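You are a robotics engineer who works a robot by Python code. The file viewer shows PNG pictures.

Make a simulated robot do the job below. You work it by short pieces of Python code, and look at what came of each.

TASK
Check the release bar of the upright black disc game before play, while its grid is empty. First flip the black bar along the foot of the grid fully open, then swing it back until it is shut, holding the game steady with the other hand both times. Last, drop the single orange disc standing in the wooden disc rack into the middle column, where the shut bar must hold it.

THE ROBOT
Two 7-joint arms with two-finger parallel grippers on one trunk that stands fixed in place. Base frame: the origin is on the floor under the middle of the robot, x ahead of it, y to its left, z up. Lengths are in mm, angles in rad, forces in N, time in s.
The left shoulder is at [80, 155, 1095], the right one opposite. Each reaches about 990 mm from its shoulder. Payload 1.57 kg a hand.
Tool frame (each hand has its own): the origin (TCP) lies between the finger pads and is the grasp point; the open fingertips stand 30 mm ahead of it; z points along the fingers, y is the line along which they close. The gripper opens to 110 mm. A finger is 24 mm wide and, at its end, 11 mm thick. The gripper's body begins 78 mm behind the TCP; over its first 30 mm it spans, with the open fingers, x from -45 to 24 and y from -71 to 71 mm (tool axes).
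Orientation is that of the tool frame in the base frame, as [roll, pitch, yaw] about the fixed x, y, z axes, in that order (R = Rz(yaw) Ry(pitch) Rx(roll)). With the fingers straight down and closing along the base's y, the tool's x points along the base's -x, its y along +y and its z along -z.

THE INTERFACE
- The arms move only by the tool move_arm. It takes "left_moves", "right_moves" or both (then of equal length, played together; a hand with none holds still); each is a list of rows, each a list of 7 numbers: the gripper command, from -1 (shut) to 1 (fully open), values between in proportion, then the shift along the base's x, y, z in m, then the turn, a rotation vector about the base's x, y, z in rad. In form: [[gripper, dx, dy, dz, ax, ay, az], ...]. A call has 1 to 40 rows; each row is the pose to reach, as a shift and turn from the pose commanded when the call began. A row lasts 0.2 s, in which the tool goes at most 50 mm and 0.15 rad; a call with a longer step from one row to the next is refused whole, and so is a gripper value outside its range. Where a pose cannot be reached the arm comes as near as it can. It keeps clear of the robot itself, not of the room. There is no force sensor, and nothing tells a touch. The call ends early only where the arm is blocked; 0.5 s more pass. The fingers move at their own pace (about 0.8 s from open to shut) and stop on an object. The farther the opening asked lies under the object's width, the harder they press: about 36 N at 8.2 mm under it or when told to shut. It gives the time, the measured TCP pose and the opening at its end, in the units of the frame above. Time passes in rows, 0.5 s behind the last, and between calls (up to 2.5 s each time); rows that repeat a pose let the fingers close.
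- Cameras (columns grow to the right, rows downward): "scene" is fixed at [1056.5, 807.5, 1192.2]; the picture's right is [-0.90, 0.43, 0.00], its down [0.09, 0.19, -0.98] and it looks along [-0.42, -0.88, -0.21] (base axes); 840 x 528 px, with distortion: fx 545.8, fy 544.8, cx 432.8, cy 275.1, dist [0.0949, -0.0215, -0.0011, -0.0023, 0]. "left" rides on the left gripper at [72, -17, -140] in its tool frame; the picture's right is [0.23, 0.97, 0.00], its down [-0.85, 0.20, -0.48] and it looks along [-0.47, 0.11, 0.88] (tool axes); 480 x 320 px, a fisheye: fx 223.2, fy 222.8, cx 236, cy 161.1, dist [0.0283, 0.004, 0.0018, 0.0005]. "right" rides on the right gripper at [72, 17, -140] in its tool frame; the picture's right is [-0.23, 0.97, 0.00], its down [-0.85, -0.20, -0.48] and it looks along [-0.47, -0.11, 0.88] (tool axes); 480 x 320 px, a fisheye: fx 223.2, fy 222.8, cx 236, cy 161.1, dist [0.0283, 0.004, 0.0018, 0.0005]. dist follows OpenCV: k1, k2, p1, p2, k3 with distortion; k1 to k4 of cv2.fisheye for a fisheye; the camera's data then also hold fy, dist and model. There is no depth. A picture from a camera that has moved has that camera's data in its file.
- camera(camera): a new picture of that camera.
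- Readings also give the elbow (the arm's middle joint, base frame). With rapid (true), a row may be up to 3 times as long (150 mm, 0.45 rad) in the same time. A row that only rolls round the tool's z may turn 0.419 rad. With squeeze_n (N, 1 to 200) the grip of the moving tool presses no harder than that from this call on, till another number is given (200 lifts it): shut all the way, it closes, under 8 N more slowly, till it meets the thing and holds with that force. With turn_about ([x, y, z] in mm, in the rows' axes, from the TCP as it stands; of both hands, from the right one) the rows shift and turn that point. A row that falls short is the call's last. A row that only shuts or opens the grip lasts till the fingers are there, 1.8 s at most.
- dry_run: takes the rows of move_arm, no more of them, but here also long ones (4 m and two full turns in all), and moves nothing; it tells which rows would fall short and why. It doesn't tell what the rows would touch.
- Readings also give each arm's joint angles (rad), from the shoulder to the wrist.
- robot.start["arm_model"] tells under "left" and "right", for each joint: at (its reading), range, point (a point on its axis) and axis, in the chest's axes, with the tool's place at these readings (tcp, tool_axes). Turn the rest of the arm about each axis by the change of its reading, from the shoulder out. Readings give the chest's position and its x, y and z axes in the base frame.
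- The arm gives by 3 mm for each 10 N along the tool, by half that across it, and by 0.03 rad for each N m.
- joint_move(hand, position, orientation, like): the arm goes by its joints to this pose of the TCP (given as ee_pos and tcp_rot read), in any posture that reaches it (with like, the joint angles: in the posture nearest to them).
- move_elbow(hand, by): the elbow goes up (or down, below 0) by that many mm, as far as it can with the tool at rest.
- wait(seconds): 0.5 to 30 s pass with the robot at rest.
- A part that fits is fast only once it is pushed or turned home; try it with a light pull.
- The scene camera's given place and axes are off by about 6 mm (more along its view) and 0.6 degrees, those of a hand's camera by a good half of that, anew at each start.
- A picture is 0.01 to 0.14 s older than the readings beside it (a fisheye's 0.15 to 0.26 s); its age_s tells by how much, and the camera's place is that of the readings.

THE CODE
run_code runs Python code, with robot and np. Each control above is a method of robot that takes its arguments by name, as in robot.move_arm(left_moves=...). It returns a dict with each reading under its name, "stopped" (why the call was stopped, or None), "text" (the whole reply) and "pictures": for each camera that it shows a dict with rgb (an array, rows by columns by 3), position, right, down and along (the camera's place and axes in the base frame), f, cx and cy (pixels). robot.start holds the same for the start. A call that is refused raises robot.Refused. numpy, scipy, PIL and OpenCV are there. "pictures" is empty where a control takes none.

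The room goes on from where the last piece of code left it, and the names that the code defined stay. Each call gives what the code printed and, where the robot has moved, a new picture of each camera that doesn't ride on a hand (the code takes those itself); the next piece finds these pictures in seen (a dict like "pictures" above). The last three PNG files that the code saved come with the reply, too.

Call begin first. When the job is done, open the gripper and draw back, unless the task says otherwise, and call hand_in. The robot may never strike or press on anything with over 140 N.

Request:
begin()

```text
The code runs in /workdir/runs/start0.
time: 0.0
left_ee_pos: [468.1, 210.9, 1268.4]
left_tcp_rot: [3.141, 0.0, -3.14]
left_finger_gap: 110.3
left_joint angles: [-0.016, -0.007, 0.014, 1.609, -0.161, 1.543, 0.033]
left_elbow: [116.4, 216.1, 1482.9]
right_ee_pos: [452.5, -242.2, 1297.5]
right_tcp_rot: [-3.141, -0.001, 3.141]
right_finger_gap: 109.9
right_joint angles: [0.031, -0.037, -0.009, 1.541, -0.161, 1.628, -0.051]
right_elbow: [104.4, -219.2, 1481.3]
chest position: [82.1, -0.6, 1094.7]
chest axes: [[1.0, -0.0002, -0.0023], [0.0002, 1.0, 0.0], [0.0023, 0.0, 1.0]]
at 0 s; pictures: scene
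```

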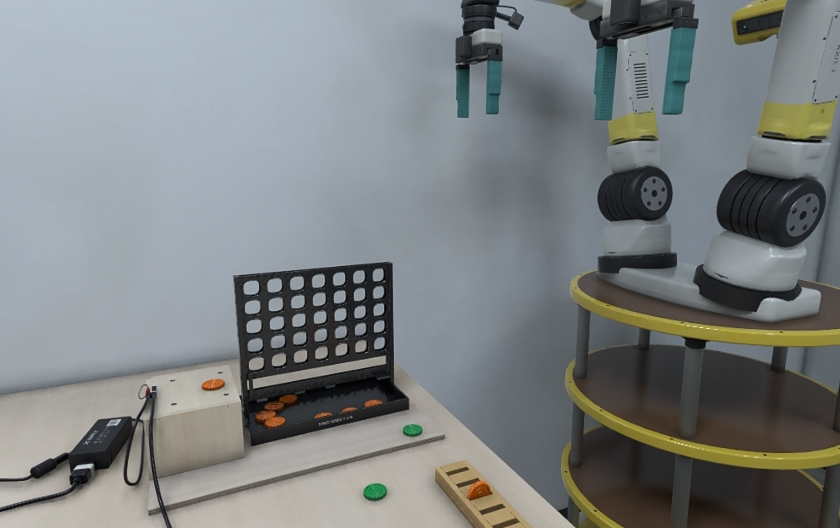

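```python
import cv2, numpy as np
from PIL import Image
print(robot.start.keys())
print({k:(v if k!='pictures' else None) for k,v in robot.start.items() if k not in('text',)})
p=robot.start['pictures']['scene']
print({k:v for k,v in p.items() if k!='rgb'})
im=Image.fromarray(p['rgb'])
im.crop((130,240,560,528)).resize((1505,1008),Image.LANCZOS).save('s0.png')
for c in ['left','right']:
    r=robot.camera(camera=c)
    q=r['pictures'][c]
    print({k:v for k,v in q.items() if k!='rgb'})
    Image.fromarray(q['rgb']).resize((960,640),Image.LANCZOS).save(c+'.png')
```

```text
dict_keys(['stopped', 'text', 'time', 'left_ee_pos', 'left_tcp_rot', 'left_finger_gap', 'left_joint angles', 'left_elbow', 'right_ee_pos', 'right_tcp_rot', 'right_finger_gap', 'right_joint angles', 'right_elbow', 'chest position', 'chest axes', 'pictures', 'arm_model'])
{'stopped': None, 'time': 0.0, 'left_ee_pos': [468.1, 210.9, 1268.4], 'left_tcp_rot': [3.141, 0.0, -3.14], 'left_finger_gap': 110.3, 'left_joint angles': [-0.016, -0.007, 0.014, 1.609, -0.161, 1.543, 0.033], 'left_elbow': [116.4, 216.1, 1482.9], 'right_ee_pos': [452.5, -242.2, 1297.5], 'right_tcp_rot': [-3.141, -0.001, 3.141], 'right_finger_gap': 109.9, 'right_joint angles': [0.031, -0.037, -0.009, 1.541, -0.161, 1.628, -0.051], 'right_elbow': [104.4, -219.2, 1481.3], 'chest position': [82.1, -0.6, 1094.7], 'chest axes': [[1.0, -0.0002, -0.0023], [0.0002, 1.0, 0.0], [0.0023, 0.0, 1.0]], 'pictures': None, 'arm_model': {'left': {'at': [-0.01641, -0.00716, 0.01309, 1.60919, -0.15987, 1.54322, 0.03386], 'range': [[-2.25147, 2.25147], [-1.46608, 2.05949], [-2.56563, 2.56563], [0.03491, 2.56563], [-2.86234, 2.86234], [-2.00713, 2.00713], [-3.00197, 3.00197]], 'point': [[-2.2, 131.1, -147.8], [-2.5, 155.1, 0.3], [-3.6, 173.8, 116.4], [32.3, 216.5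, 388.0], [144.6, 218.8, 423.4], [380.9, 210.8, 417.7], [381.2, 210.8, 347.7]], 'axis': [[-0.0023, 0.1594, 0.9872], [0.0167, 0.9871, -0.1593], [0.0094, -0.1595, -0.9871], [0.0298, 0.9868, -0.1591], [-0.9991, 0.034, 0.0239], [0.034, 0.9994, 0.0001], [-0.0036, 0.0, 1.0]], 'slides': [False, False, False, False, False, False, False], 'tcp': [381.8, 210.8, 174.7], 'tool_axes': [[-1.0, 0.0001, -0.0036], [0.0001, 1.0, 0.0], [0.0036, 0.0, -1.0]]}, 'right': {'at': [0.03211, -0.03595, -0.00925, 1.5406, -0.1604, 1.62822, -0.05114], 'range': [[-2.25147, 2.25147], [-1.46608, 2.05949], [-2.56563, 2.56563], [0.03491, 2.56563], [-2.86234, 2.86234], [-2.00713, 2.00713], [-3.00197, 3.00197]], 'point': [[-2.2, -131.1, -147.8], [-2.5, -154.9, 0.3], [-7.0, -173.5, 116.4], [20.9, -218.7, 388.5], [129.3, -230.4, 433.3], [365.0, -242.6, 447.7], [365.3, -242.6, 377.7]], 'axis': [[0.0023, 0.1593, -0.9872], [0.0318, 0.9867, 0.1593], [-0.0383, -0.158, 0.9867], [0.041, 0.9863, 0.1595], [0.9968, -0.0513, 0.0611], [0.0514, 0.9987, 0.0001], [0.0037, -0.0001, -1.0]], 'slides': [False, False, False, False, False, False, False], 'tcp': [365.9, -242.6, 204.7], 'tool_axes': [[-1.0, 0.0002, -0.0037], [0.0002, 1.0, -0.0001], [0.0037, -0.0001, -1.0]]}}}
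{'position': array([1056.5,  807.5, 1192.2]), 'right': array([-0.9037,  0.4281,  0.    ]), 'down': array([ 0.0915,  0.1931, -0.9769]), 'along': array([-0.4182, -0.8829, -0.2136]), 'f': 545.8, 'cx': 432.8, 'cy': 275.1, 'fy': 544.8, 'dist': array([ 0.0949, -0.0215, -0.0011, -0.0023,  0.    ]), 'model': 'radial', 'age_s': 0.034}
{'position': array([ 396.2,  193.5, 1406.9]), 'right': array([-0.2278,  0.9737,  0.0018]), 'down': array([0.8556, 0.1993, 0.4777]), 'along': array([ 0.4648,  0.1103, -0.8785]), 'f': 223.2, 'cx': 236.0, 'cy': 161.1, 'fy': 222.8, 'dist': array([0.0283, 0.004 , 0.0018, 0.0005]), 'model': 'fisheye', 'age_s': 0.205}
{'position': array([ 381. , -225.3, 1438.3]), 'right': array([2.297e-01, 9.732e-01, 5.000e-04]), 'down': array([ 0.855 , -0.202 ,  0.4777]), 'along': array([ 0.465 , -0.1093, -0.8785]), 'f': 223.2, 'cx': 236.0, 'cy': 161.1, 'fy': 222.8, 'dist': array([0.0283, 0.004 , 0.0018, 0.0005]), 'model': 'fisheye', 'age_s': 0.213}
at 0 s; pictures: s0.png, left.png, right.png
```

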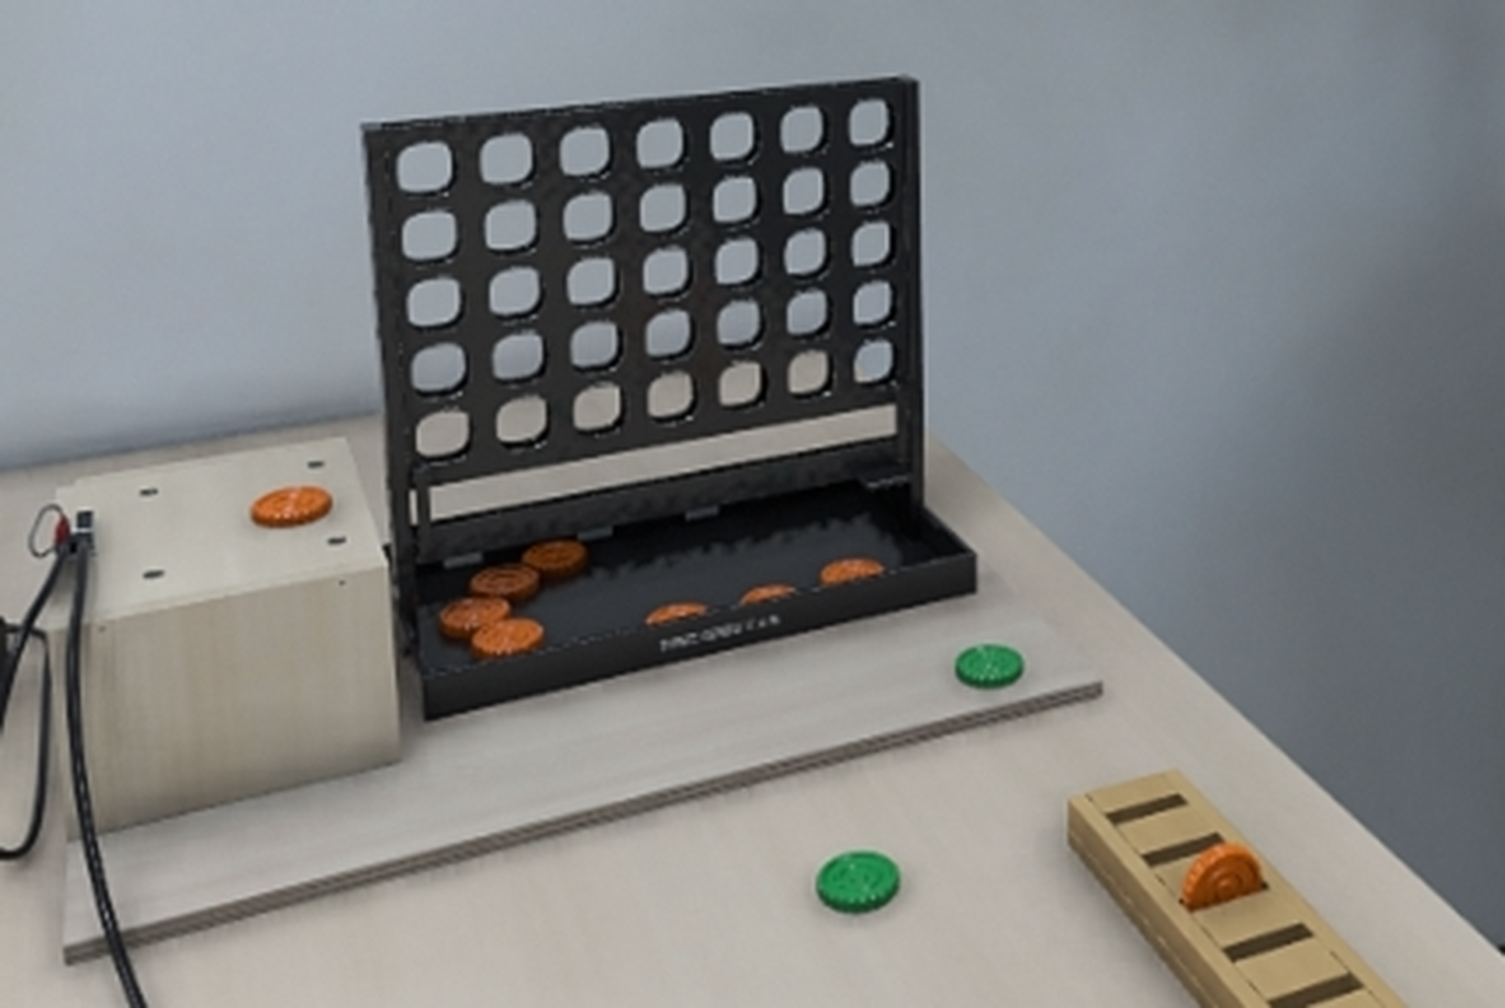

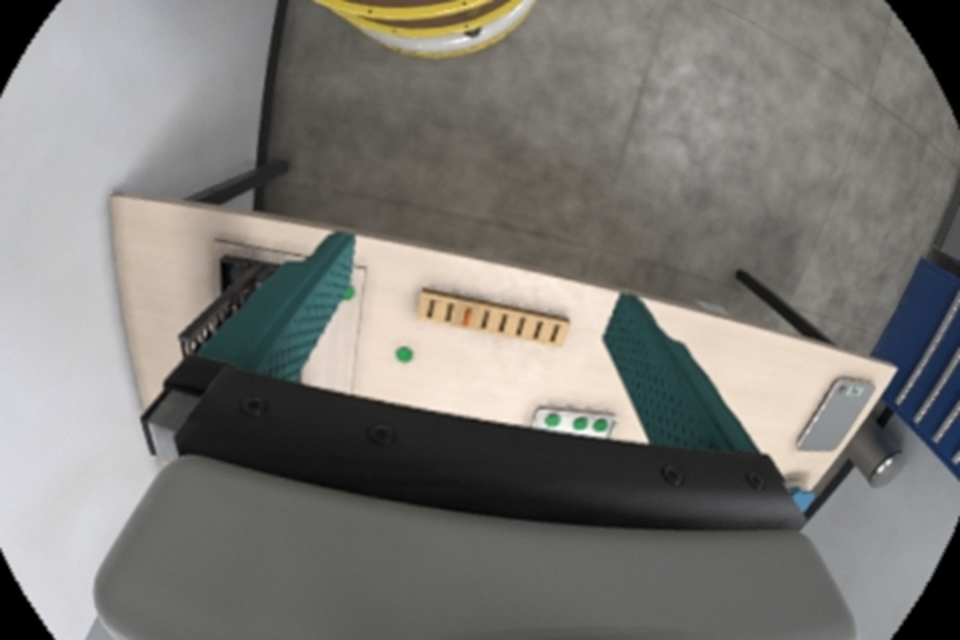

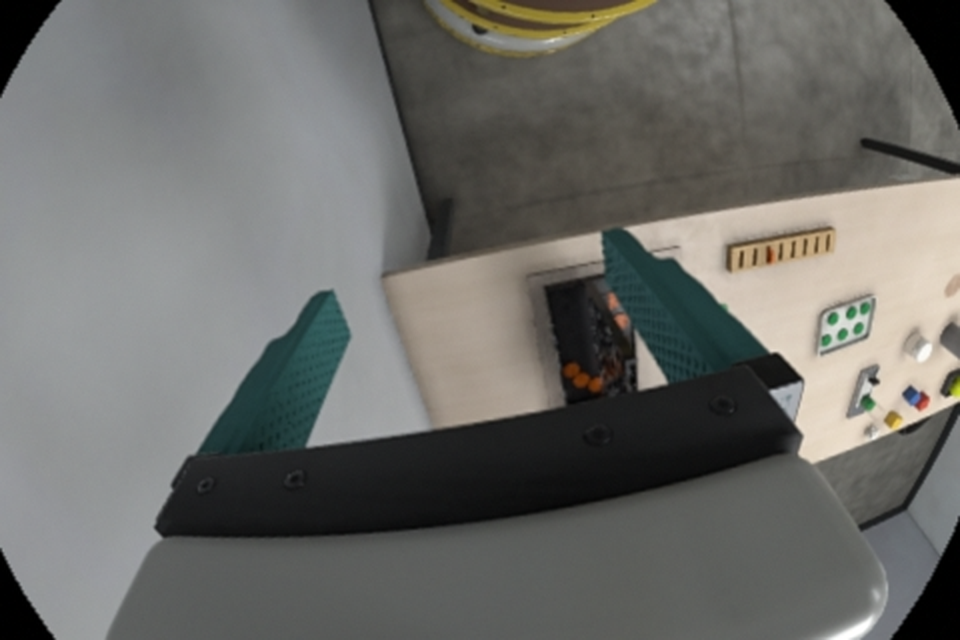

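```python
from scipy.spatial.transform import Rotation as Rot
from scipy.optimize import least_squares
def Kd(p):
    return np.array([[p['f'],0,p['cx']],[0,p['fy'],p['cy']],[0,0,1.]]), np.array(p['dist'],float)
def Rc(p):
    M=np.array([p['right'],p['down'],p['along']],float)
    U,S,Vt=np.linalg.svd(M); return U@Vt
def ray(p,uv):
    K,d=Kd(p); a=np.array(uv,float).reshape(-1,1,2)
    if p['model']=='fisheye': n=cv2.fisheye.undistortPoints(a,K,d.reshape(4,1))
    else: n=cv2.undistortPoints(a,K,d)
    v=np.append(n.reshape(2),1.)@Rc(p)
    return np.array(p['position'],float), v/np.linalg.norm(v)
def proj(p,X):
    K,d=Kd(p); X=np.array(X,float).reshape(-1,3)
    c=(X-np.array(p['position']))@Rc(p).T
    if p['model']=='fisheye':
        r=np.hypot(c[:,0],c[:,1])+1e-9; th=np.arctan2(r,c[:,2])
        td=th*(1+d[0]*th**2+d[1]*th**4+d[2]*th**6+d[3]*th**8)
        return np.c_[K[0,0]*td*c[:,0]/r+K[0,2],K[1,1]*td*c[:,1]/r+K[1,2]]
    o,_=cv2.projectPoints(c.reshape(-1,1,3),np.zeros(3),np.zeros(3),K,d); return o.reshape(-1,2)
def onplane(p,uv,ax,val):
    o,v=ray(p,uv); return o+v*(val-o[ax])/v[ax]
def tri(obs):
    A=np.zeros((3,3));b=np.zeros(3);rs=[ray(p,uv) for p,uv in obs]
    for o,v in rs:
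        M=np.eye(3)-np.outer(v,v);A+=M;b+=M@o
    X=np.linalg.solve(A,b)
    return X.round(1),[round(float(np.linalg.norm(np.cross(X-o,v))),1) for o,v in rs]
def cam(c): return robot.camera(camera=c)['pictures'][c]
def show(p,name,box=None,s=2,grid=0,gamma=1.0,pts=None):
    a=p['rgb']
    if gamma!=1: a=(255*(a/255.)**gamma).astype(np.uint8)
    H,W=a.shape[:2]
    if box is None: box=(0,0,W,H)
    x0,y0,x1,y1=box
    b=cv2.resize(np.ascontiguousarray(a[y0:y1,x0:x1]),None,fx=s,fy=s,interpolation=cv2.INTER_CUBIC)
    if grid:
        for x in range((x0//grid+1)*grid,x1,grid):
            X=int((x-x0+.5)*s); cv2.line(b,(X,0),(X,10),(255,255,0),1); cv2.putText(b,str(x),(X-12,22),0,0.4,(255,0,0),1)
        for y in range((y0//grid+1)*grid,y1,grid):
            Y=int((y-y0+.5)*s); cv2.line(b,(0,Y),(10,Y),(255,255,0),1); cv2.putText(b,str(y),(12,Y+4),0,0.4,(255,0,0),1)
    if pts is not None:
        for u,v in proj(p,pts):
            cv2.circle(b,(int((u-x0+.5)*s),int((v-y0+.5)*s)),2,(255,0,255),-1)
    Image.fromarray(b).save(name)
S0=robot.start['pictures']['scene']; L0=cam('left'); R0=cam('right')
print('disc',tri([(S0,(480,490)),(L0,(233.5,158.5)),(R0,(386,127))]))
print('green',tri([(S0,(375.5,492)),(L0,(202,177))]))
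print('green2',tri([(S0,(413,430)),(L0,(173,146))]))
for uv in [(234,276),(391,262)]:
    print(ray(S0,uv))
for uv in [(252,445),(409,409),(148,514),(445,437),(243,458)]:
    print(uv,[onplane(S0,uv,2,z).round() for z in (760,780,800)])
```

```text
disc (array([726.8, 260.2, 767.3]), [3.2, 3.5, 2.9])
green (array([838.8, 172.6, 744.8]), [2.4, 2.4])
green2 (array([734.9,  59.3, 756. ]), [2.6, 2.6])
(array([1056.5,  807.5, 1192.2]), array([-0.08802935, -0.97527792, -0.2026914 ]))
(array([1056.5,  807.5, 1192.2]), array([-0.3501533 , -0.91730894, -0.18957051]))
(252, 445) [array([975.,  -4., 760.]), array([979.,  34., 780.]), array([982.,  71., 800.])]
(409, 409) [array([716.,  -8., 760.]), array([732.,  29., 780.]), array([747.,  67., 800.])]
(148, 514) [array([1107.,  107.,  760.]), array([1105.,  139.,  780.]), array([1103.,  172.,  800.])]
(445, 437) [array([702., 105., 760.]), array([719., 137., 780.]), array([735., 170., 800.])]
(243, 458) [array([991.,  28., 760.]), array([994.,  64., 780.]), array([997., 100., 800.])]
at 0 s; pictures: none, as the robot has not moved
```

```python
for n,p,uv in [('table corner R',R0,(192,137)),('table corner L',L0,(56,97)),('table edge',R0,(215,213)),('table edge front',R0,(400,98)),('tray corner',R0,(273,143)),('board corner',R0,(264,137)),('board c2',R0,(340,123)),('board c2 L',L0,(183,134)),('board c1 L',L0,(109,120))]:
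    print(n,onplane(p,uv,2,745).round())
for uv in [(187,5),(200,60),(212,110)]: print('wall foot',onplane(R0,uv,2,0).round())
for uv in [(142,5),(134,50),(130,100)]: print('wall foot L',onplane(L0,uv,2,0).round())

def rpy2R(r): return Rot.from_euler('xyz',r).as_matrix()
def R2rpy(R): return Rot.from_matrix(R).as_euler('xyz')
last=robot.start
cmd={h:[np.array(last[h+'_ee_pos'],float),rpy2R(last[h+'_tcp_rot']),1.0] for h in('left','right')}
def meas(h,r=None):
    r=r or last
    return np.array(r[h+'_ee_pos'],float),rpy2R(r[h+'_tcp_rot'])
def sync(h):
    cmd[h][0],cmd[h][1]=meas(h)
def mkR(z,x):
    z=np.array(z,float);z/=np.linalg.norm(z);x=np.array(x,float);x=x-z*(x@z);x/=np.linalg.norm(x)
    return np.c_[x,np.cross(z,x),z]
def gapcmd(g): return float(np.clip(g/55.-1,-1,1))
def rows_for(h,way,step=40,rstep=0.12,hold=0):
    P0,R0_,g0=cmd[h]; P,R,g=P0,R0_,g0; out=[]
    for (P1,R1,g1) in way:
        P1=P if P1 is None else np.array(P1,float); R1=R if R1 is None else R1; g1=g if g1 is None else g1
        rv=Rot.from_matrix(R1@R.T).as_rotvec()
        n=max(1,int(np.ceil(np.linalg.norm(P1-P)/step)),int(np.ceil(np.linalg.norm(rv)/rstep)))
        for i in range(1,n+1):
            Pi=P+(P1-P)*i/n; Ri=Rot.from_rotvec(rv*i/n).as_matrix()@R
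            out.append((Pi,Ri,g1))
        P,R,g=P1,R1,g1
    out+= [out[-1]]*hold
    return out
def torows(h,poses):
    P0,R0_,_=cmd[h]
    return [[float(g)]+list(map(float,(P-P0)/1000))+list(map(float,Rot.from_matrix(R@R0_.T).as_rotvec())) for P,R,g in poses]
def report(r,hs=('left','right')):
    for h in hs:
        P,R=meas(h,r)
        print(h,'pos',P,'err',(P-cmd[h][0]).round(1),'roterr',Rot.from_matrix(R@cmd[h][1].T).as_rotvec().round(3),'gap',r[h+'_finger_gap'],'q',r[h+'_joint angles'],'elbow',r[h+'_elbow'])
    print('t',r['time'],'stopped',r['stopped'])
def play(poses,quiet=False,**kw):
    global last
    n=max(len(v) for v in poses.values())
    poses={h:v+[v[-1]]*(n-len(v)) for h,v in poses.items()}
    for i in range(0,n,40):
        args={h+'_moves':torows(h,v[i:i+40]) for h,v in poses.items()}
        r=robot.move_arm(**args,**kw); last=r
        for h,v in poses.items(): cmd[h]=list(v[i:i+40][-1])
        if r['stopped']:
            print('STOPPED',r['text'])
            report(r,poses.keys())
            for h in poses: sync(h)
            return r
    if not quiet: report(r,poses.keys())
    return r
def go(h,P=None,R=None,g=None,step=40,rstep=0.12,hold=0,quiet=False,**kw):
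    return play({h:rows_for(h,[(P,R,g)],step,rstep,hold)},quiet,**kw)
def dry(h,way):
    poses=rows_for(h,way,step=60,rstep=0.2)
    if len(poses)>40: poses=rows_for(h,way,step=150,rstep=0.4)
    r=robot.dry_run(**{h+'_moves':torows(h,poses)}); print(r['text']); return r
def Rz(a): return Rot.from_euler('z',a,degrees=True).as_matrix()
def Ry(a): return Rot.from_euler('y',a,degrees=True).as_matrix()
def Rx(a): return Rot.from_euler('x',a,degrees=True).as_matrix()
DOWN=np.diag([-1.,1,-1])
dry('left',[([680,170,1100],Rz(-45)@Ry(-20)@DOWN,None)])
dry('right',[([640,-230,1130],Rz(35)@Ry(-15)@DOWN,None)])
```

```text
table corner R [ 623. -435.  745.]
table corner L [ 636. -420.  745.]
table edge [ 966. -452.  745.]
table edge front [629. 337. 745.]
tray corner [ 708. -172.  745.]
board corner [ 680. -199.  745.]
board c2 [684.  75. 745.]
board c2 L [688.  87. 745.]
board c1 L [ 689. -181.  745.]
wall foot [  27. -445.    0.]
wall foot [ 391. -458.    0.]
wall foot [ 729. -470.    0.]
wall foot L [ 212. -437.    0.]
wall foot L [ 504. -443.   -0.]
wall foot L [ 843. -438.    0.]
every row is in reach
every row is in reach
at 0 s; pictures: scene
```

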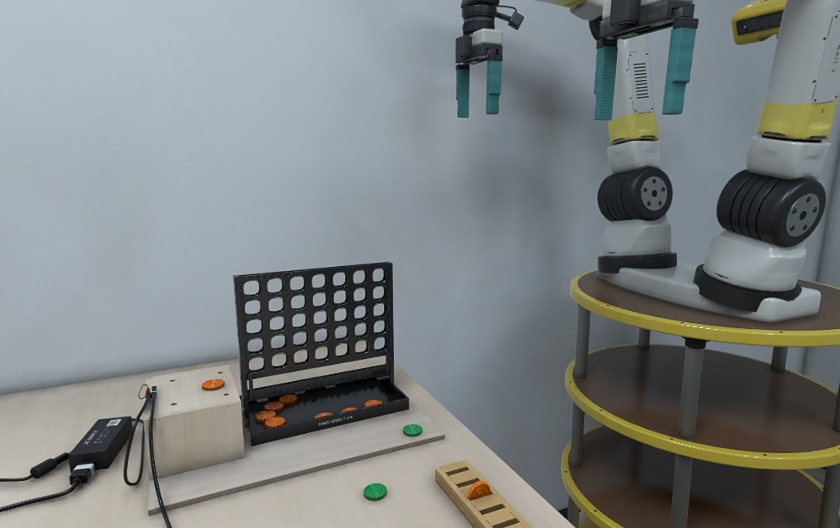

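```python
play({'left':rows_for('left',[([680,190,1090],Rz(-45)@Ry(-25)@DOWN,None)]),'right':rows_for('right',[([660,-220,1130],Rz(25)@Ry(-15)@DOWN,None)])})
L1=cam('left');R1=cam('right')
show(L1,'left.png',s=3,grid=20,gamma=0.7);show(R1,'right.png',s=3,grid=20,gamma=0.7)
```

```text
left pos [ 678.5  191.1 1090.1] err [-1.5  1.1  0.1] roterr [0.    0.005 0.   ] gap 110.3 q [0.22, 0.422, 0.11, 1.581, 0.188, 0.866, -1.037] elbow [271.7, 248.8, 1424.5]
right pos [ 658.8 -224.1 1130.9] err [-1.2 -4.1  0.9] roterr [ 0.002 -0.001  0.001] gap 109.9 q [0.112, 0.365, 0.023, 1.513, -0.037, 1.019, -0.531] elbow [254.6, -228.9, 1441.0]
t 2.8 stopped None
at 3 s; pictures: scene, left.png, right.png
```

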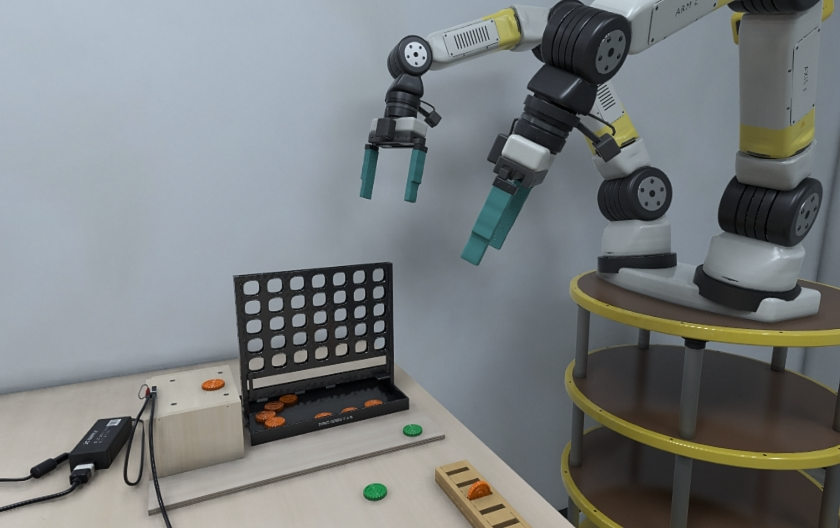

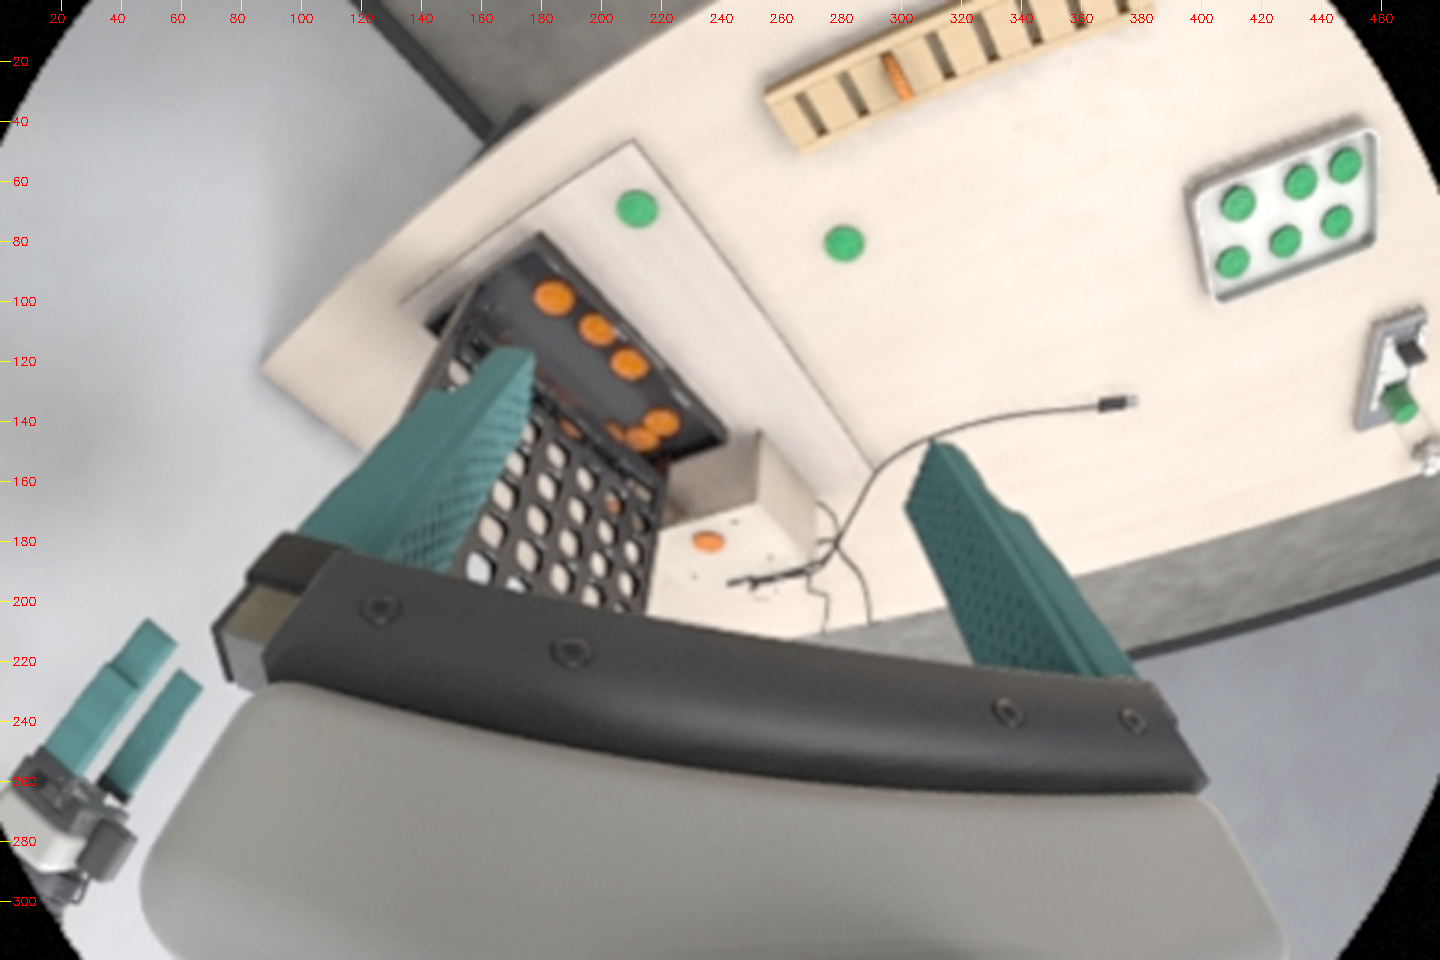

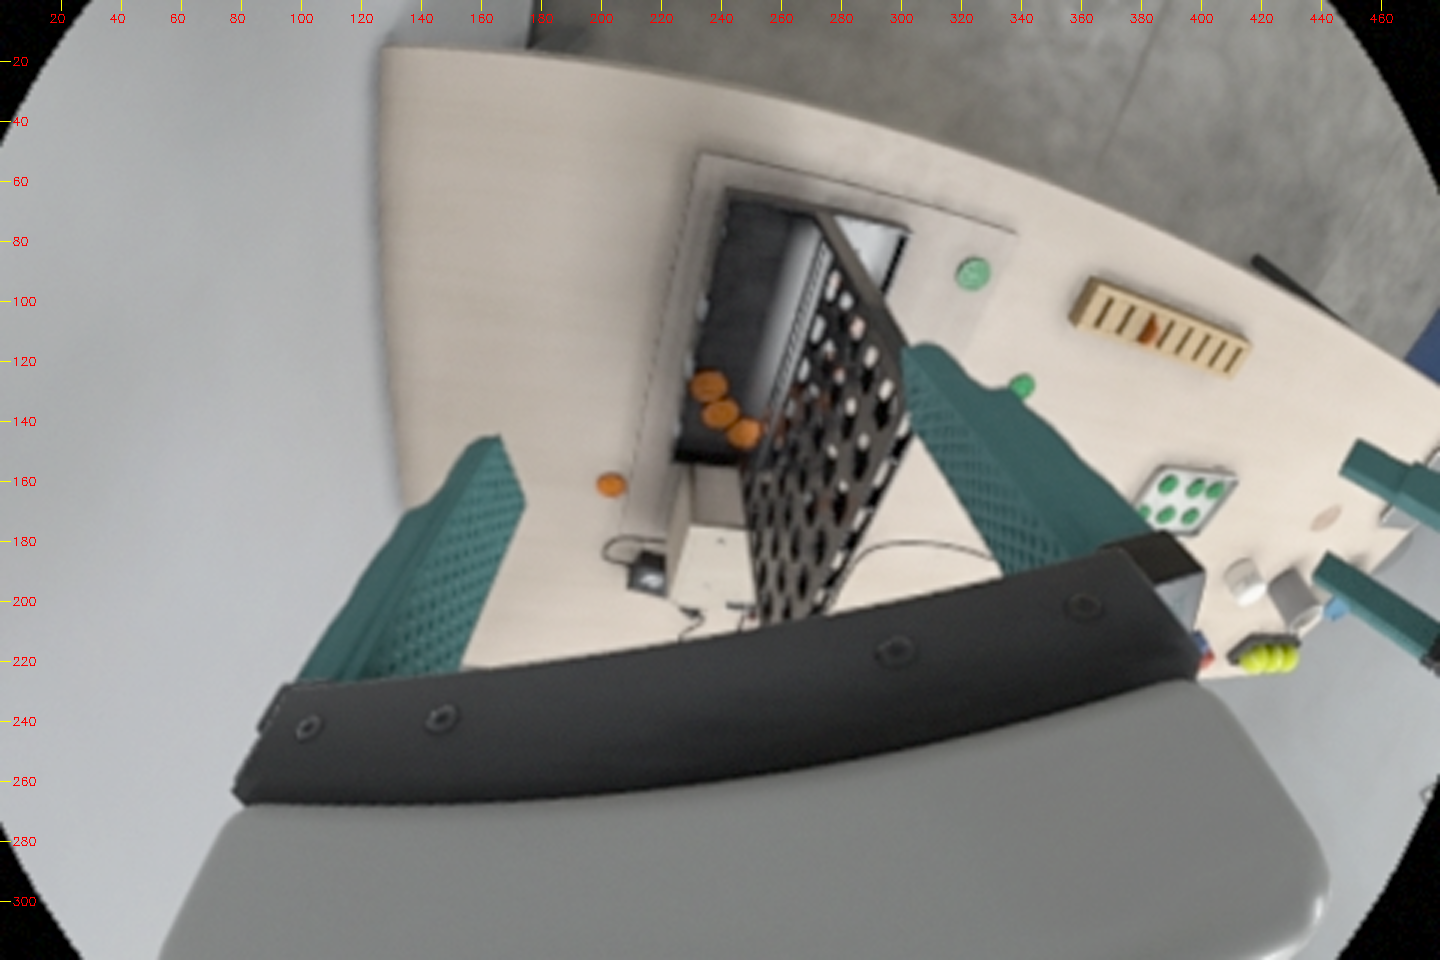

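```python
print('tray corner near +y', tri([(L1,(180,77.5)),(R1,(302.5,76)),(S0,(409,398))]))
print('board corner', tri([(L1,(211,46.5)),(R1,(338.5,77.5)),(S0,(445,435))]))
print('green', tri([(L1,(281,80.5)),(R1,(340,128)),(S0,(375.5,491))]))
print('tray far +y', tri([(L1,(242,146)),(S0,(251,433.5))]))
print('tray near -y', tri([(L1,(141.5,108)),(R1,(242,62))]))
way=[([760,130,960],Rz(-70)@Ry(-40)@DOWN,None)]
dry('left',way)
play({'left':rows_for('left',way)})
L2=cam('left')
show(L2,'left.png',s=3,grid=20,gamma=0.7)
```

```text
tray corner near +y (array([706.2, -26.9, 764. ]), [7.5, 5.4, 6.3])
board corner (array([687.9,  77.3, 744.6]), [3.9, 3.9, 1.9])
green (array([837.7, 165.3, 740.7]), [4.0, 4.4, 2.0])
tray far +y (array([972.7, -17.3, 769.6]), [2.6, 2.6])
tray near -y (array([ 710.3, -177.8,  761.5]), [7.9, 7.9])
every row is in reach
left pos [759.5 130.3 959.3] err [-0.5  0.3 -0.7] roterr [ 0.    -0.    -0.003] gap 110.3 q [0.391, 0.881, 0.377, 1.3, 0.318, 0.866, -1.604] elbow [385.5, 297.1, 1294.3]
t 4.2 stopped None
at 4 s; pictures: scene, left.png
```

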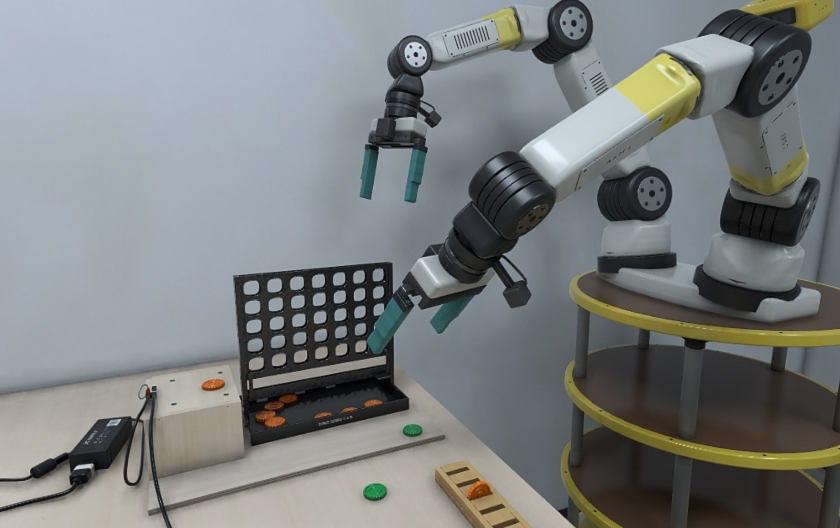

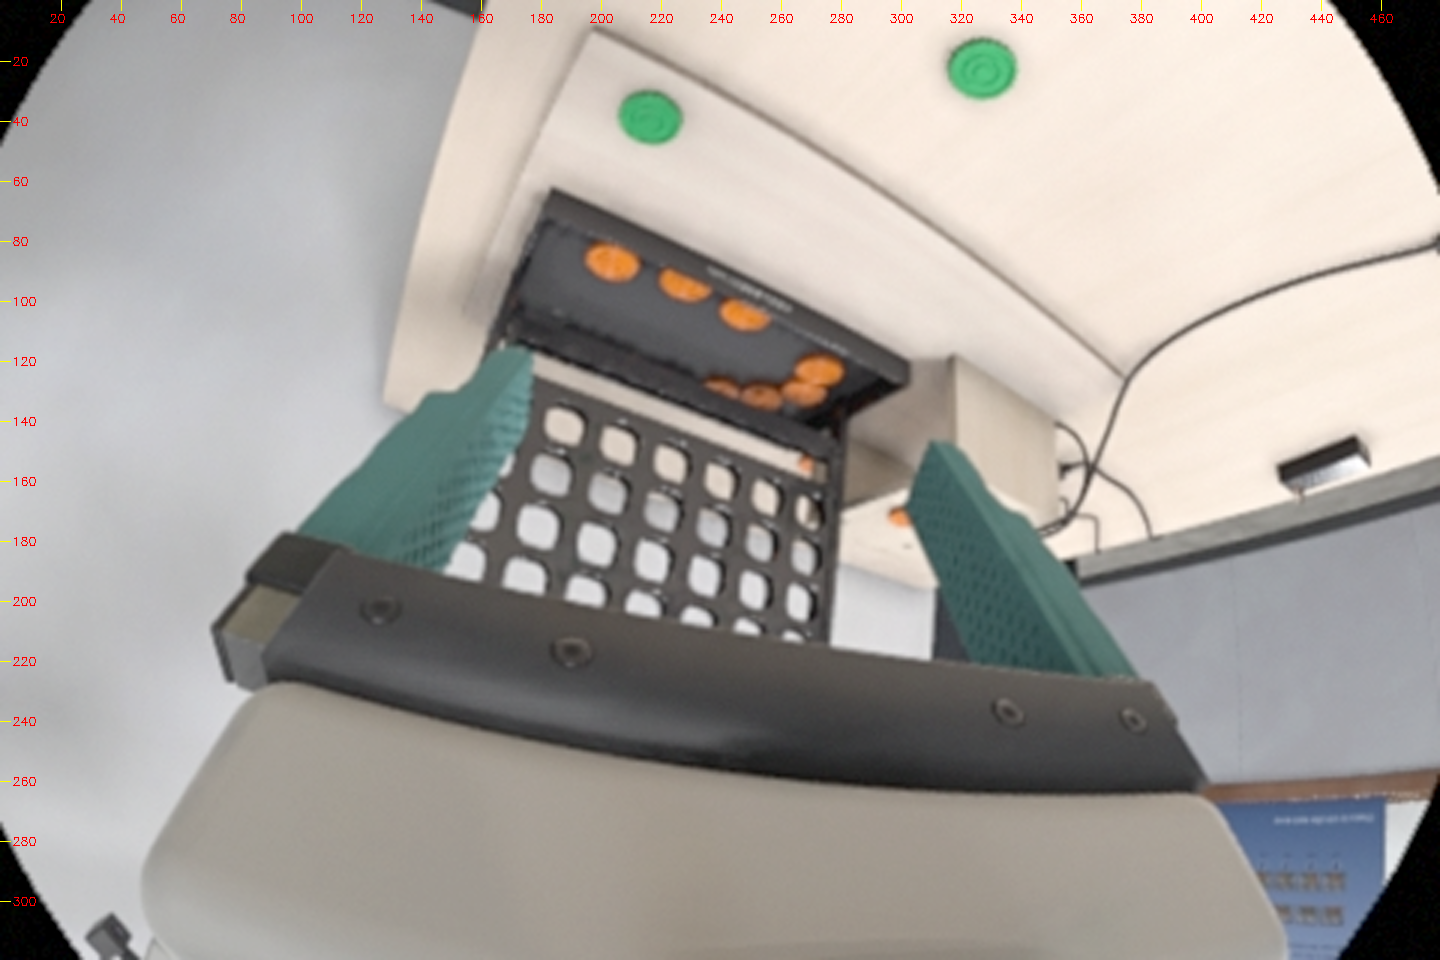

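```python
show(S0,'s0.png',box=(230,340,420,450),s=8,grid=10,gamma=0.45)
show(L2,'left.png',box=(150,60,310,190),s=8,grid=10,gamma=0.5)
show(R1,'right.png',box=(215,50,320,180),s=8,grid=10,gamma=0.5)
```

```text
at 4 s; pictures: s0.png, left.png, right.png
```

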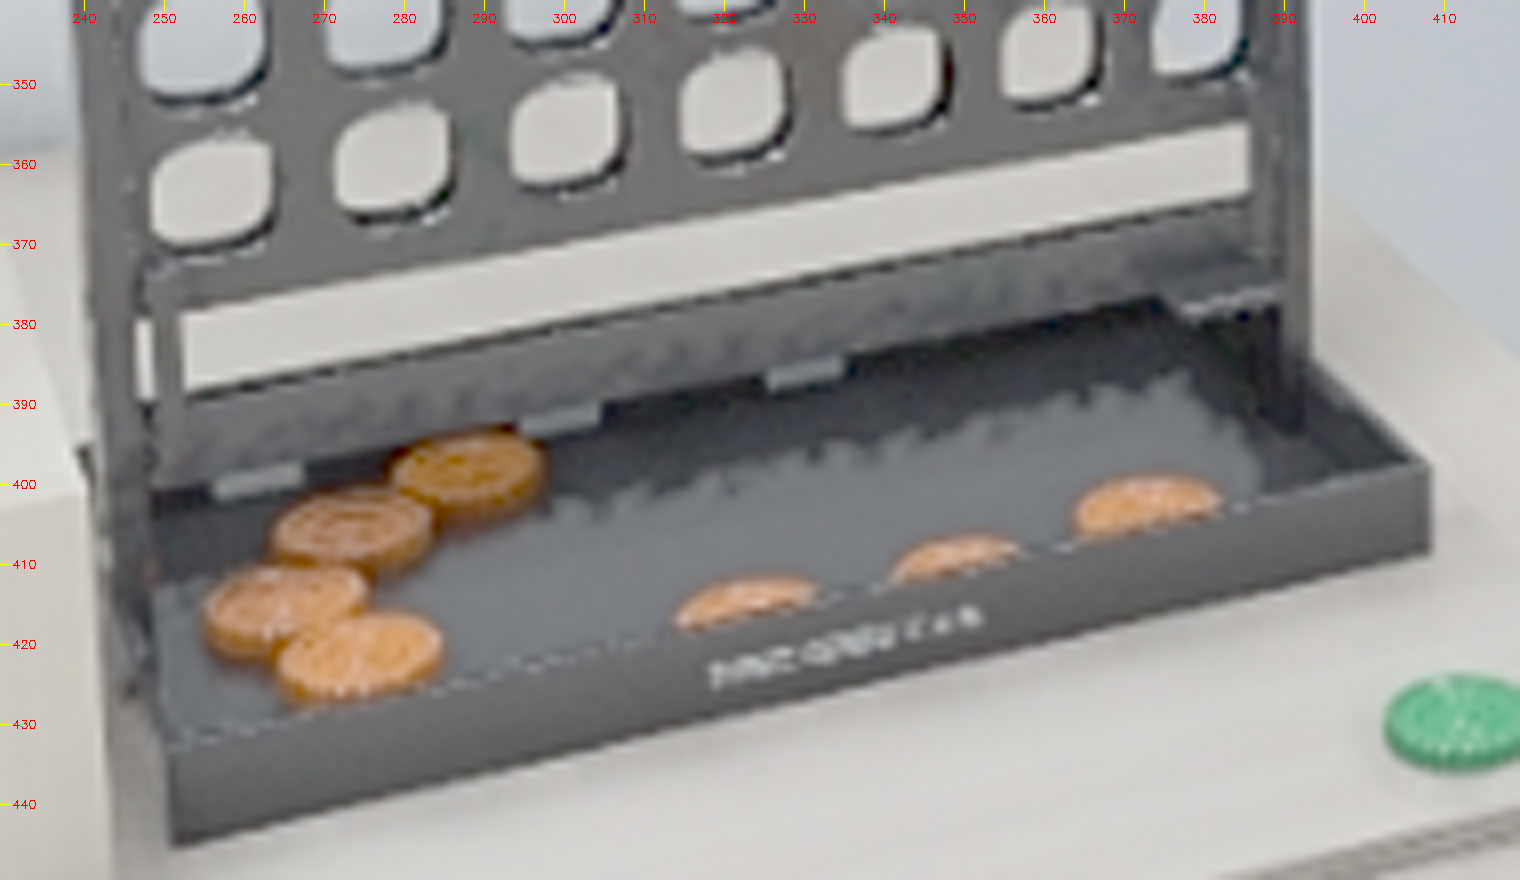

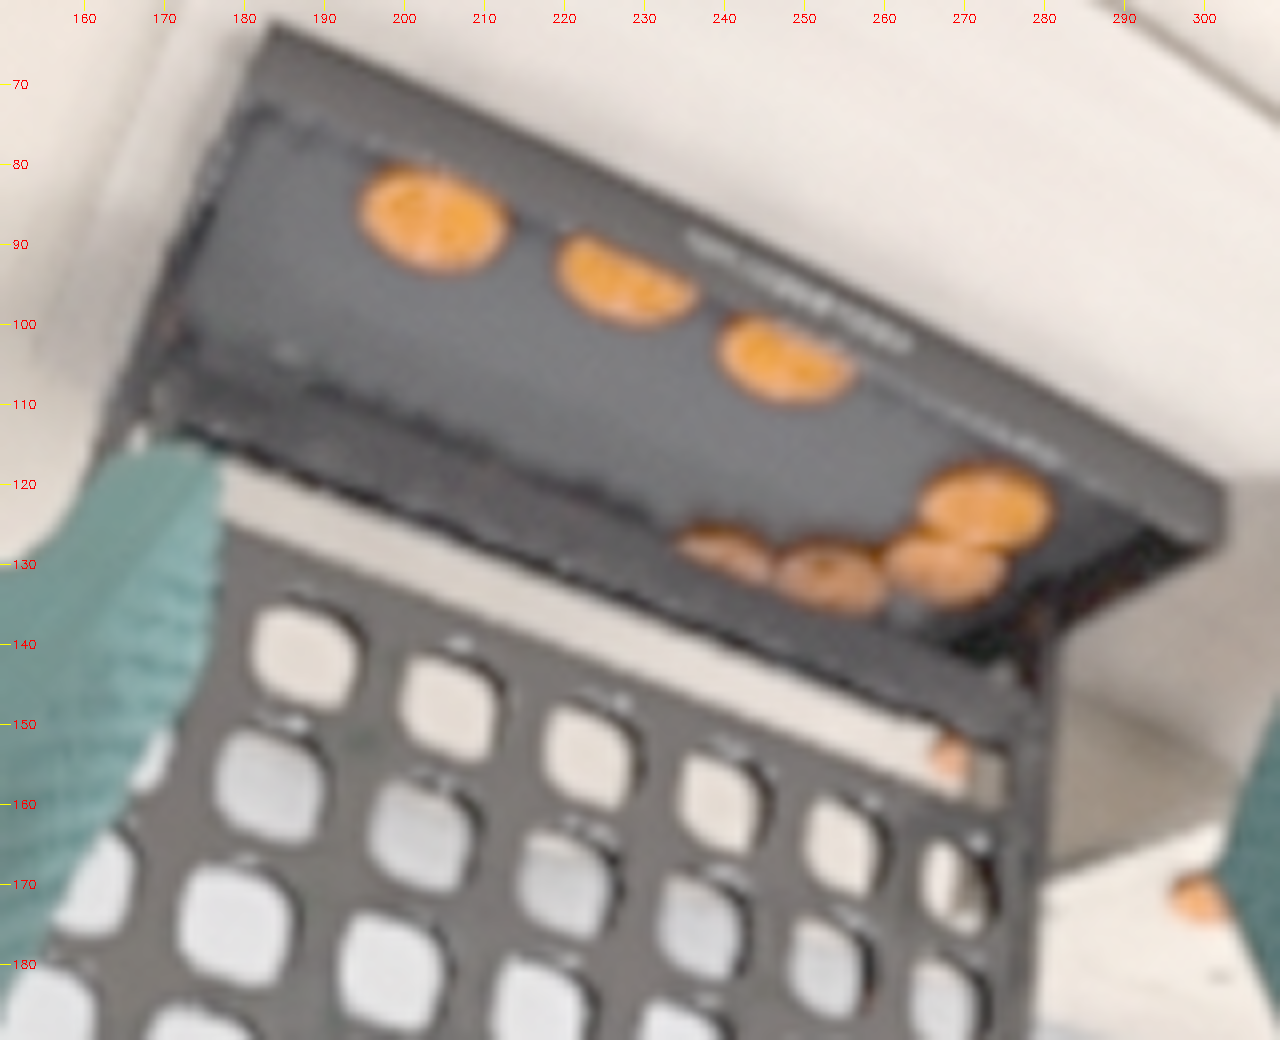

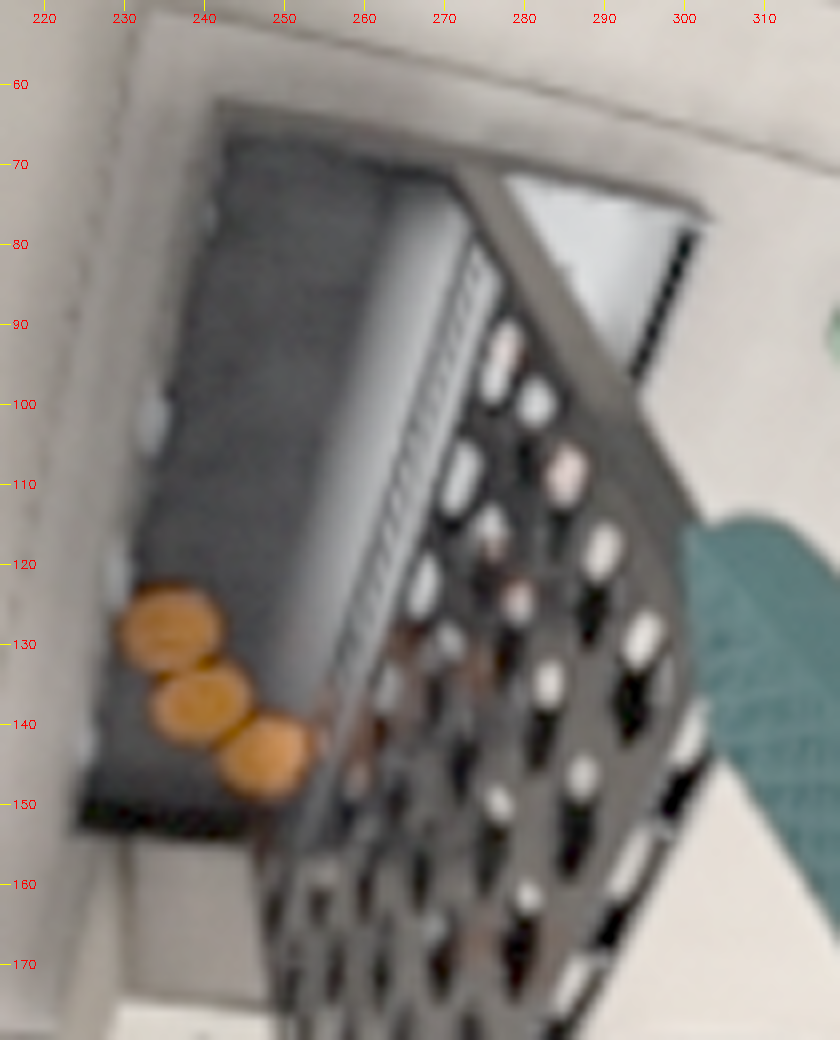

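```python
a=[(256,363),(278.5,359.5),(300,356),(321,352.5),(341,349),(360.5,346)]
b=[(268.5,170),(255,165),(239.5,159.5),(223,154),(205.5,147.5),(187.5,141.5)]
for u,v in zip(a,b): print(tri([(S0,u),(L2,v)]))
print('tray',tri([(S0,(408.5,408.5)),(L2,(183.5,62))]),tri([(S0,(250.5,445)),(L2,(302.5,120))]))
for uv in [(234,276),(391,262),(393,380),(382,377),(250,373),(250,400),(386,364.5),(386,354.5)]:
    print(uv,onplane(S0,uv,1,-97).round())
```

```text
(array([951.6, -95.6, 854.5]), [0.3, 0.3])
(array([916. , -94.3, 854.9]), [0.3, 0.3])
(array([880.2, -95.9, 854.4]), [0.4, 0.4])
(array([844.1, -96.5, 854.8]), [0.2, 0.2])
(array([808. , -97.8, 854.4]), [0.8, 0.8])
(array([772.3, -97.3, 855. ]), [0.3, 0.3])
tray (array([711.3, -22.1, 754.2]), [0.4, 0.4]) (array([975.5, -21.8, 751.6]), [0.6, 0.6])
(234, 276) [ 975.  -97. 1004.]
(391, 262) [ 711.  -97. 1005.]
(393, 380) [711. -97. 779.]
(382, 377) [733. -97. 789.]
(250, 373) [962. -97. 839.]
(250, 400) [964. -97. 791.]
(386, 364.5) [724. -97. 812.]
(386, 354.5) [724. -97. 831.]
at 4 s; pictures: none, as the robot has not moved
```

```python
way=[([720,70,940],Rz(-20)@Ry(-60)@DOWN,-1),([735,-5,880],Rz(-15)@Ry(-62)@DOWN,-1)]
dry('left',way)
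play({'left':rows_for('left',way,step=30)})
L3=cam('left')
show(L3,'left.png',s=3,grid=20,gamma=0.6)
```

```text
every row is in reach
left pos [732.1  -4.1 878.1] err [-2.9  0.9 -1.9] roterr [ 0.002  0.007 -0.003] gap 0.0 q [0.632, 1.398, 1.107, 2.004, 0.309, -1.002, -1.47] elbow [414.3, 364.4, 1109.4]
t 7.0 stopped None
at 7 s; pictures: scene, left.png
```

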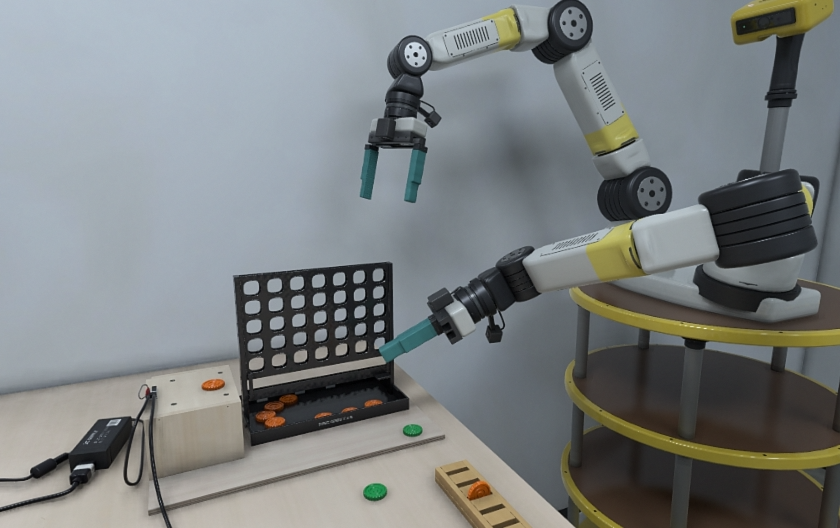

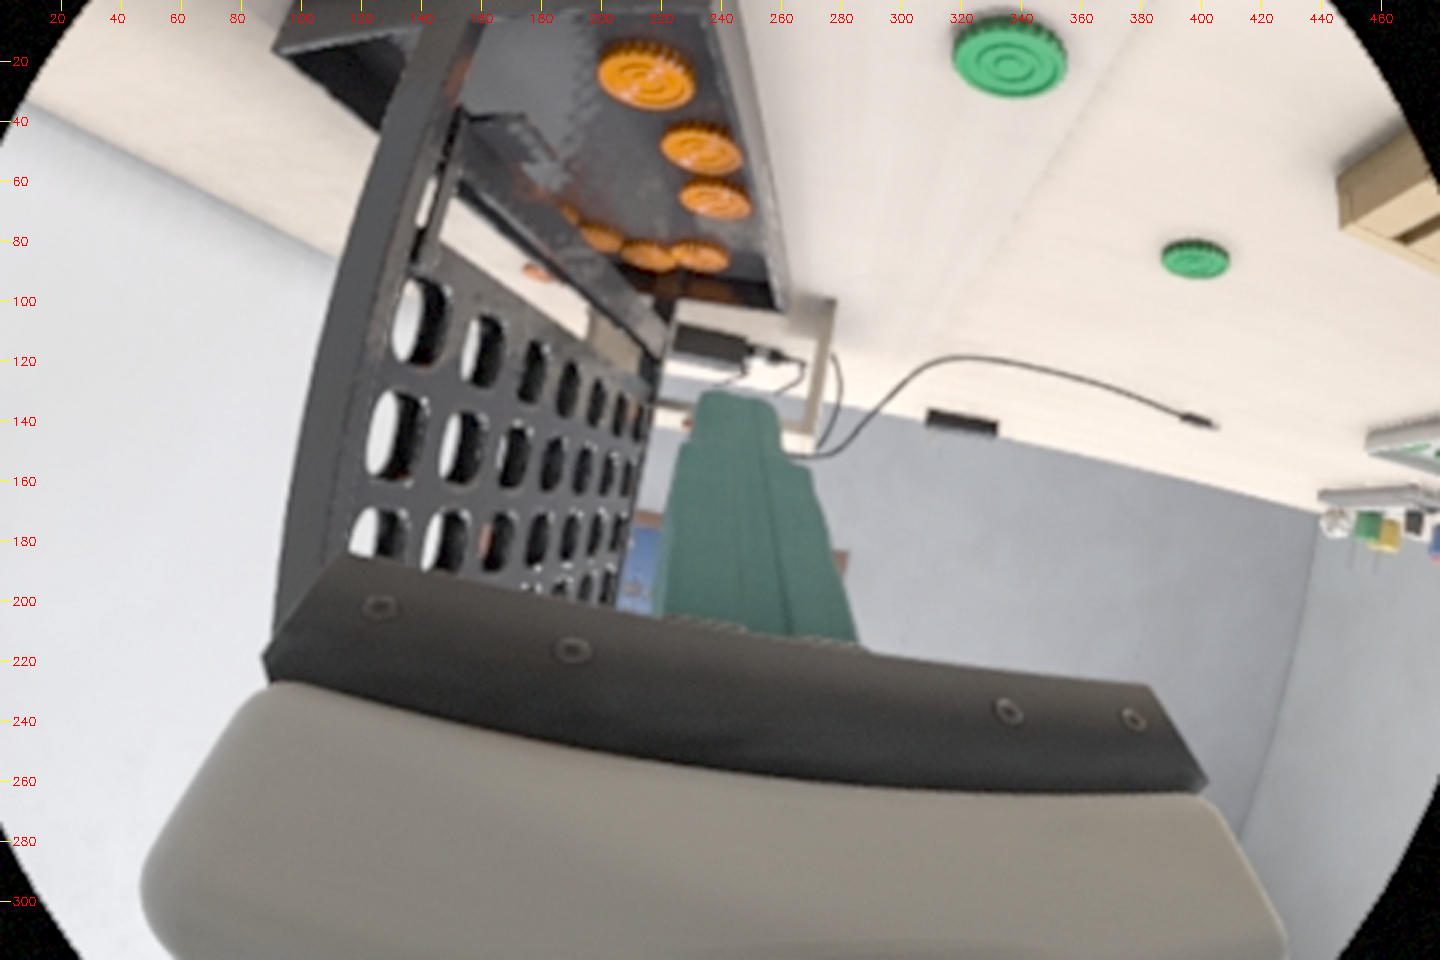

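```python
def virt(p,target,span,name,size=(1200,900),gamma=0.55,up=(0,0,1),pts=None,lines=None,ret=False):
    o=np.array(p['position'],float); t=np.array(target,float); d=np.linalg.norm(t-o); z=(t-o)/d
    x=np.cross(z,up);x/=np.linalg.norm(x);y=np.cross(z,x)
    W,H=size; f=W*d/span
    u,v=np.meshgrid(np.arange(W),np.arange(H))
    D=((u-W/2)/f)[...,None]*x+((v-H/2)/f)[...,None]*y+z
    if p['model']=='fisheye': m=proj(p,o+D.reshape(-1,3)*100).reshape(H,W,2).astype(np.float32)
    else:
        c=D.reshape(-1,3)@Rc(p).T; a=c[:,0]/c[:,2]; b=c[:,1]/c[:,2]; r2=a*a+b*b; k=p['dist']; rad=1+k[0]*r2+k[1]*r2**2
        m=np.c_[p['f']*(a*rad+2*k[2]*a*b+k[3]*(r2+2*a*a))+p['cx'],p['fy']*(b*rad+k[2]*(r2+2*b*b)+2*k[3]*a*b)+p['cy']].reshape(H,W,2).astype(np.float32)
    img=cv2.remap(p['rgb'],m[...,0],m[...,1],cv2.INTER_CUBIC)
    img=(255*(img/255.)**gamma).astype(np.uint8)
    q=dict(position=o,right=x,down=y,along=z,f=f,fy=f,cx=W/2,cy=H/2,dist=np.zeros(5),model='radial',rgb=img.copy())
    if pts is not None:
        for a,b in proj(q,pts): cv2.circle(img,(int(a),int(b)),3,(255,0,255),-1)
    if lines is not None:
        for l in lines:
            cv2.polylines(img,[proj(q,l).round().astype(np.int32)],False,(0,255,0),1)
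    if name: Image.fromarray(img).save(name)
    return q
V3=virt(L3,[735,-85,810],130,'a.png')
play({'left':rows_for('left',[([745,-25,850],Rz(-10)@Ry(-62)@DOWN,-1)],step=20)})
L4=cam('left')
V4=virt(L4,[735,-85,810],130,'b.png')
print(L3['position'],L4['position'])
```

```text
left pos [742.2 -25.5 849.9] err [-2.8 -0.5 -0.1] roterr [ 0.005 -0.001 -0.006] gap 0.0 q [0.538, 1.475, 1.075, 1.929, 0.272, -1.119, -1.414] elbow [434.3, 329.0, 1087.2]
t 7.8 stopped None
[576.7  20.2 882. ] [585.  -13.7 853.6]
at 8 s; pictures: scene, a.png, b.png
```

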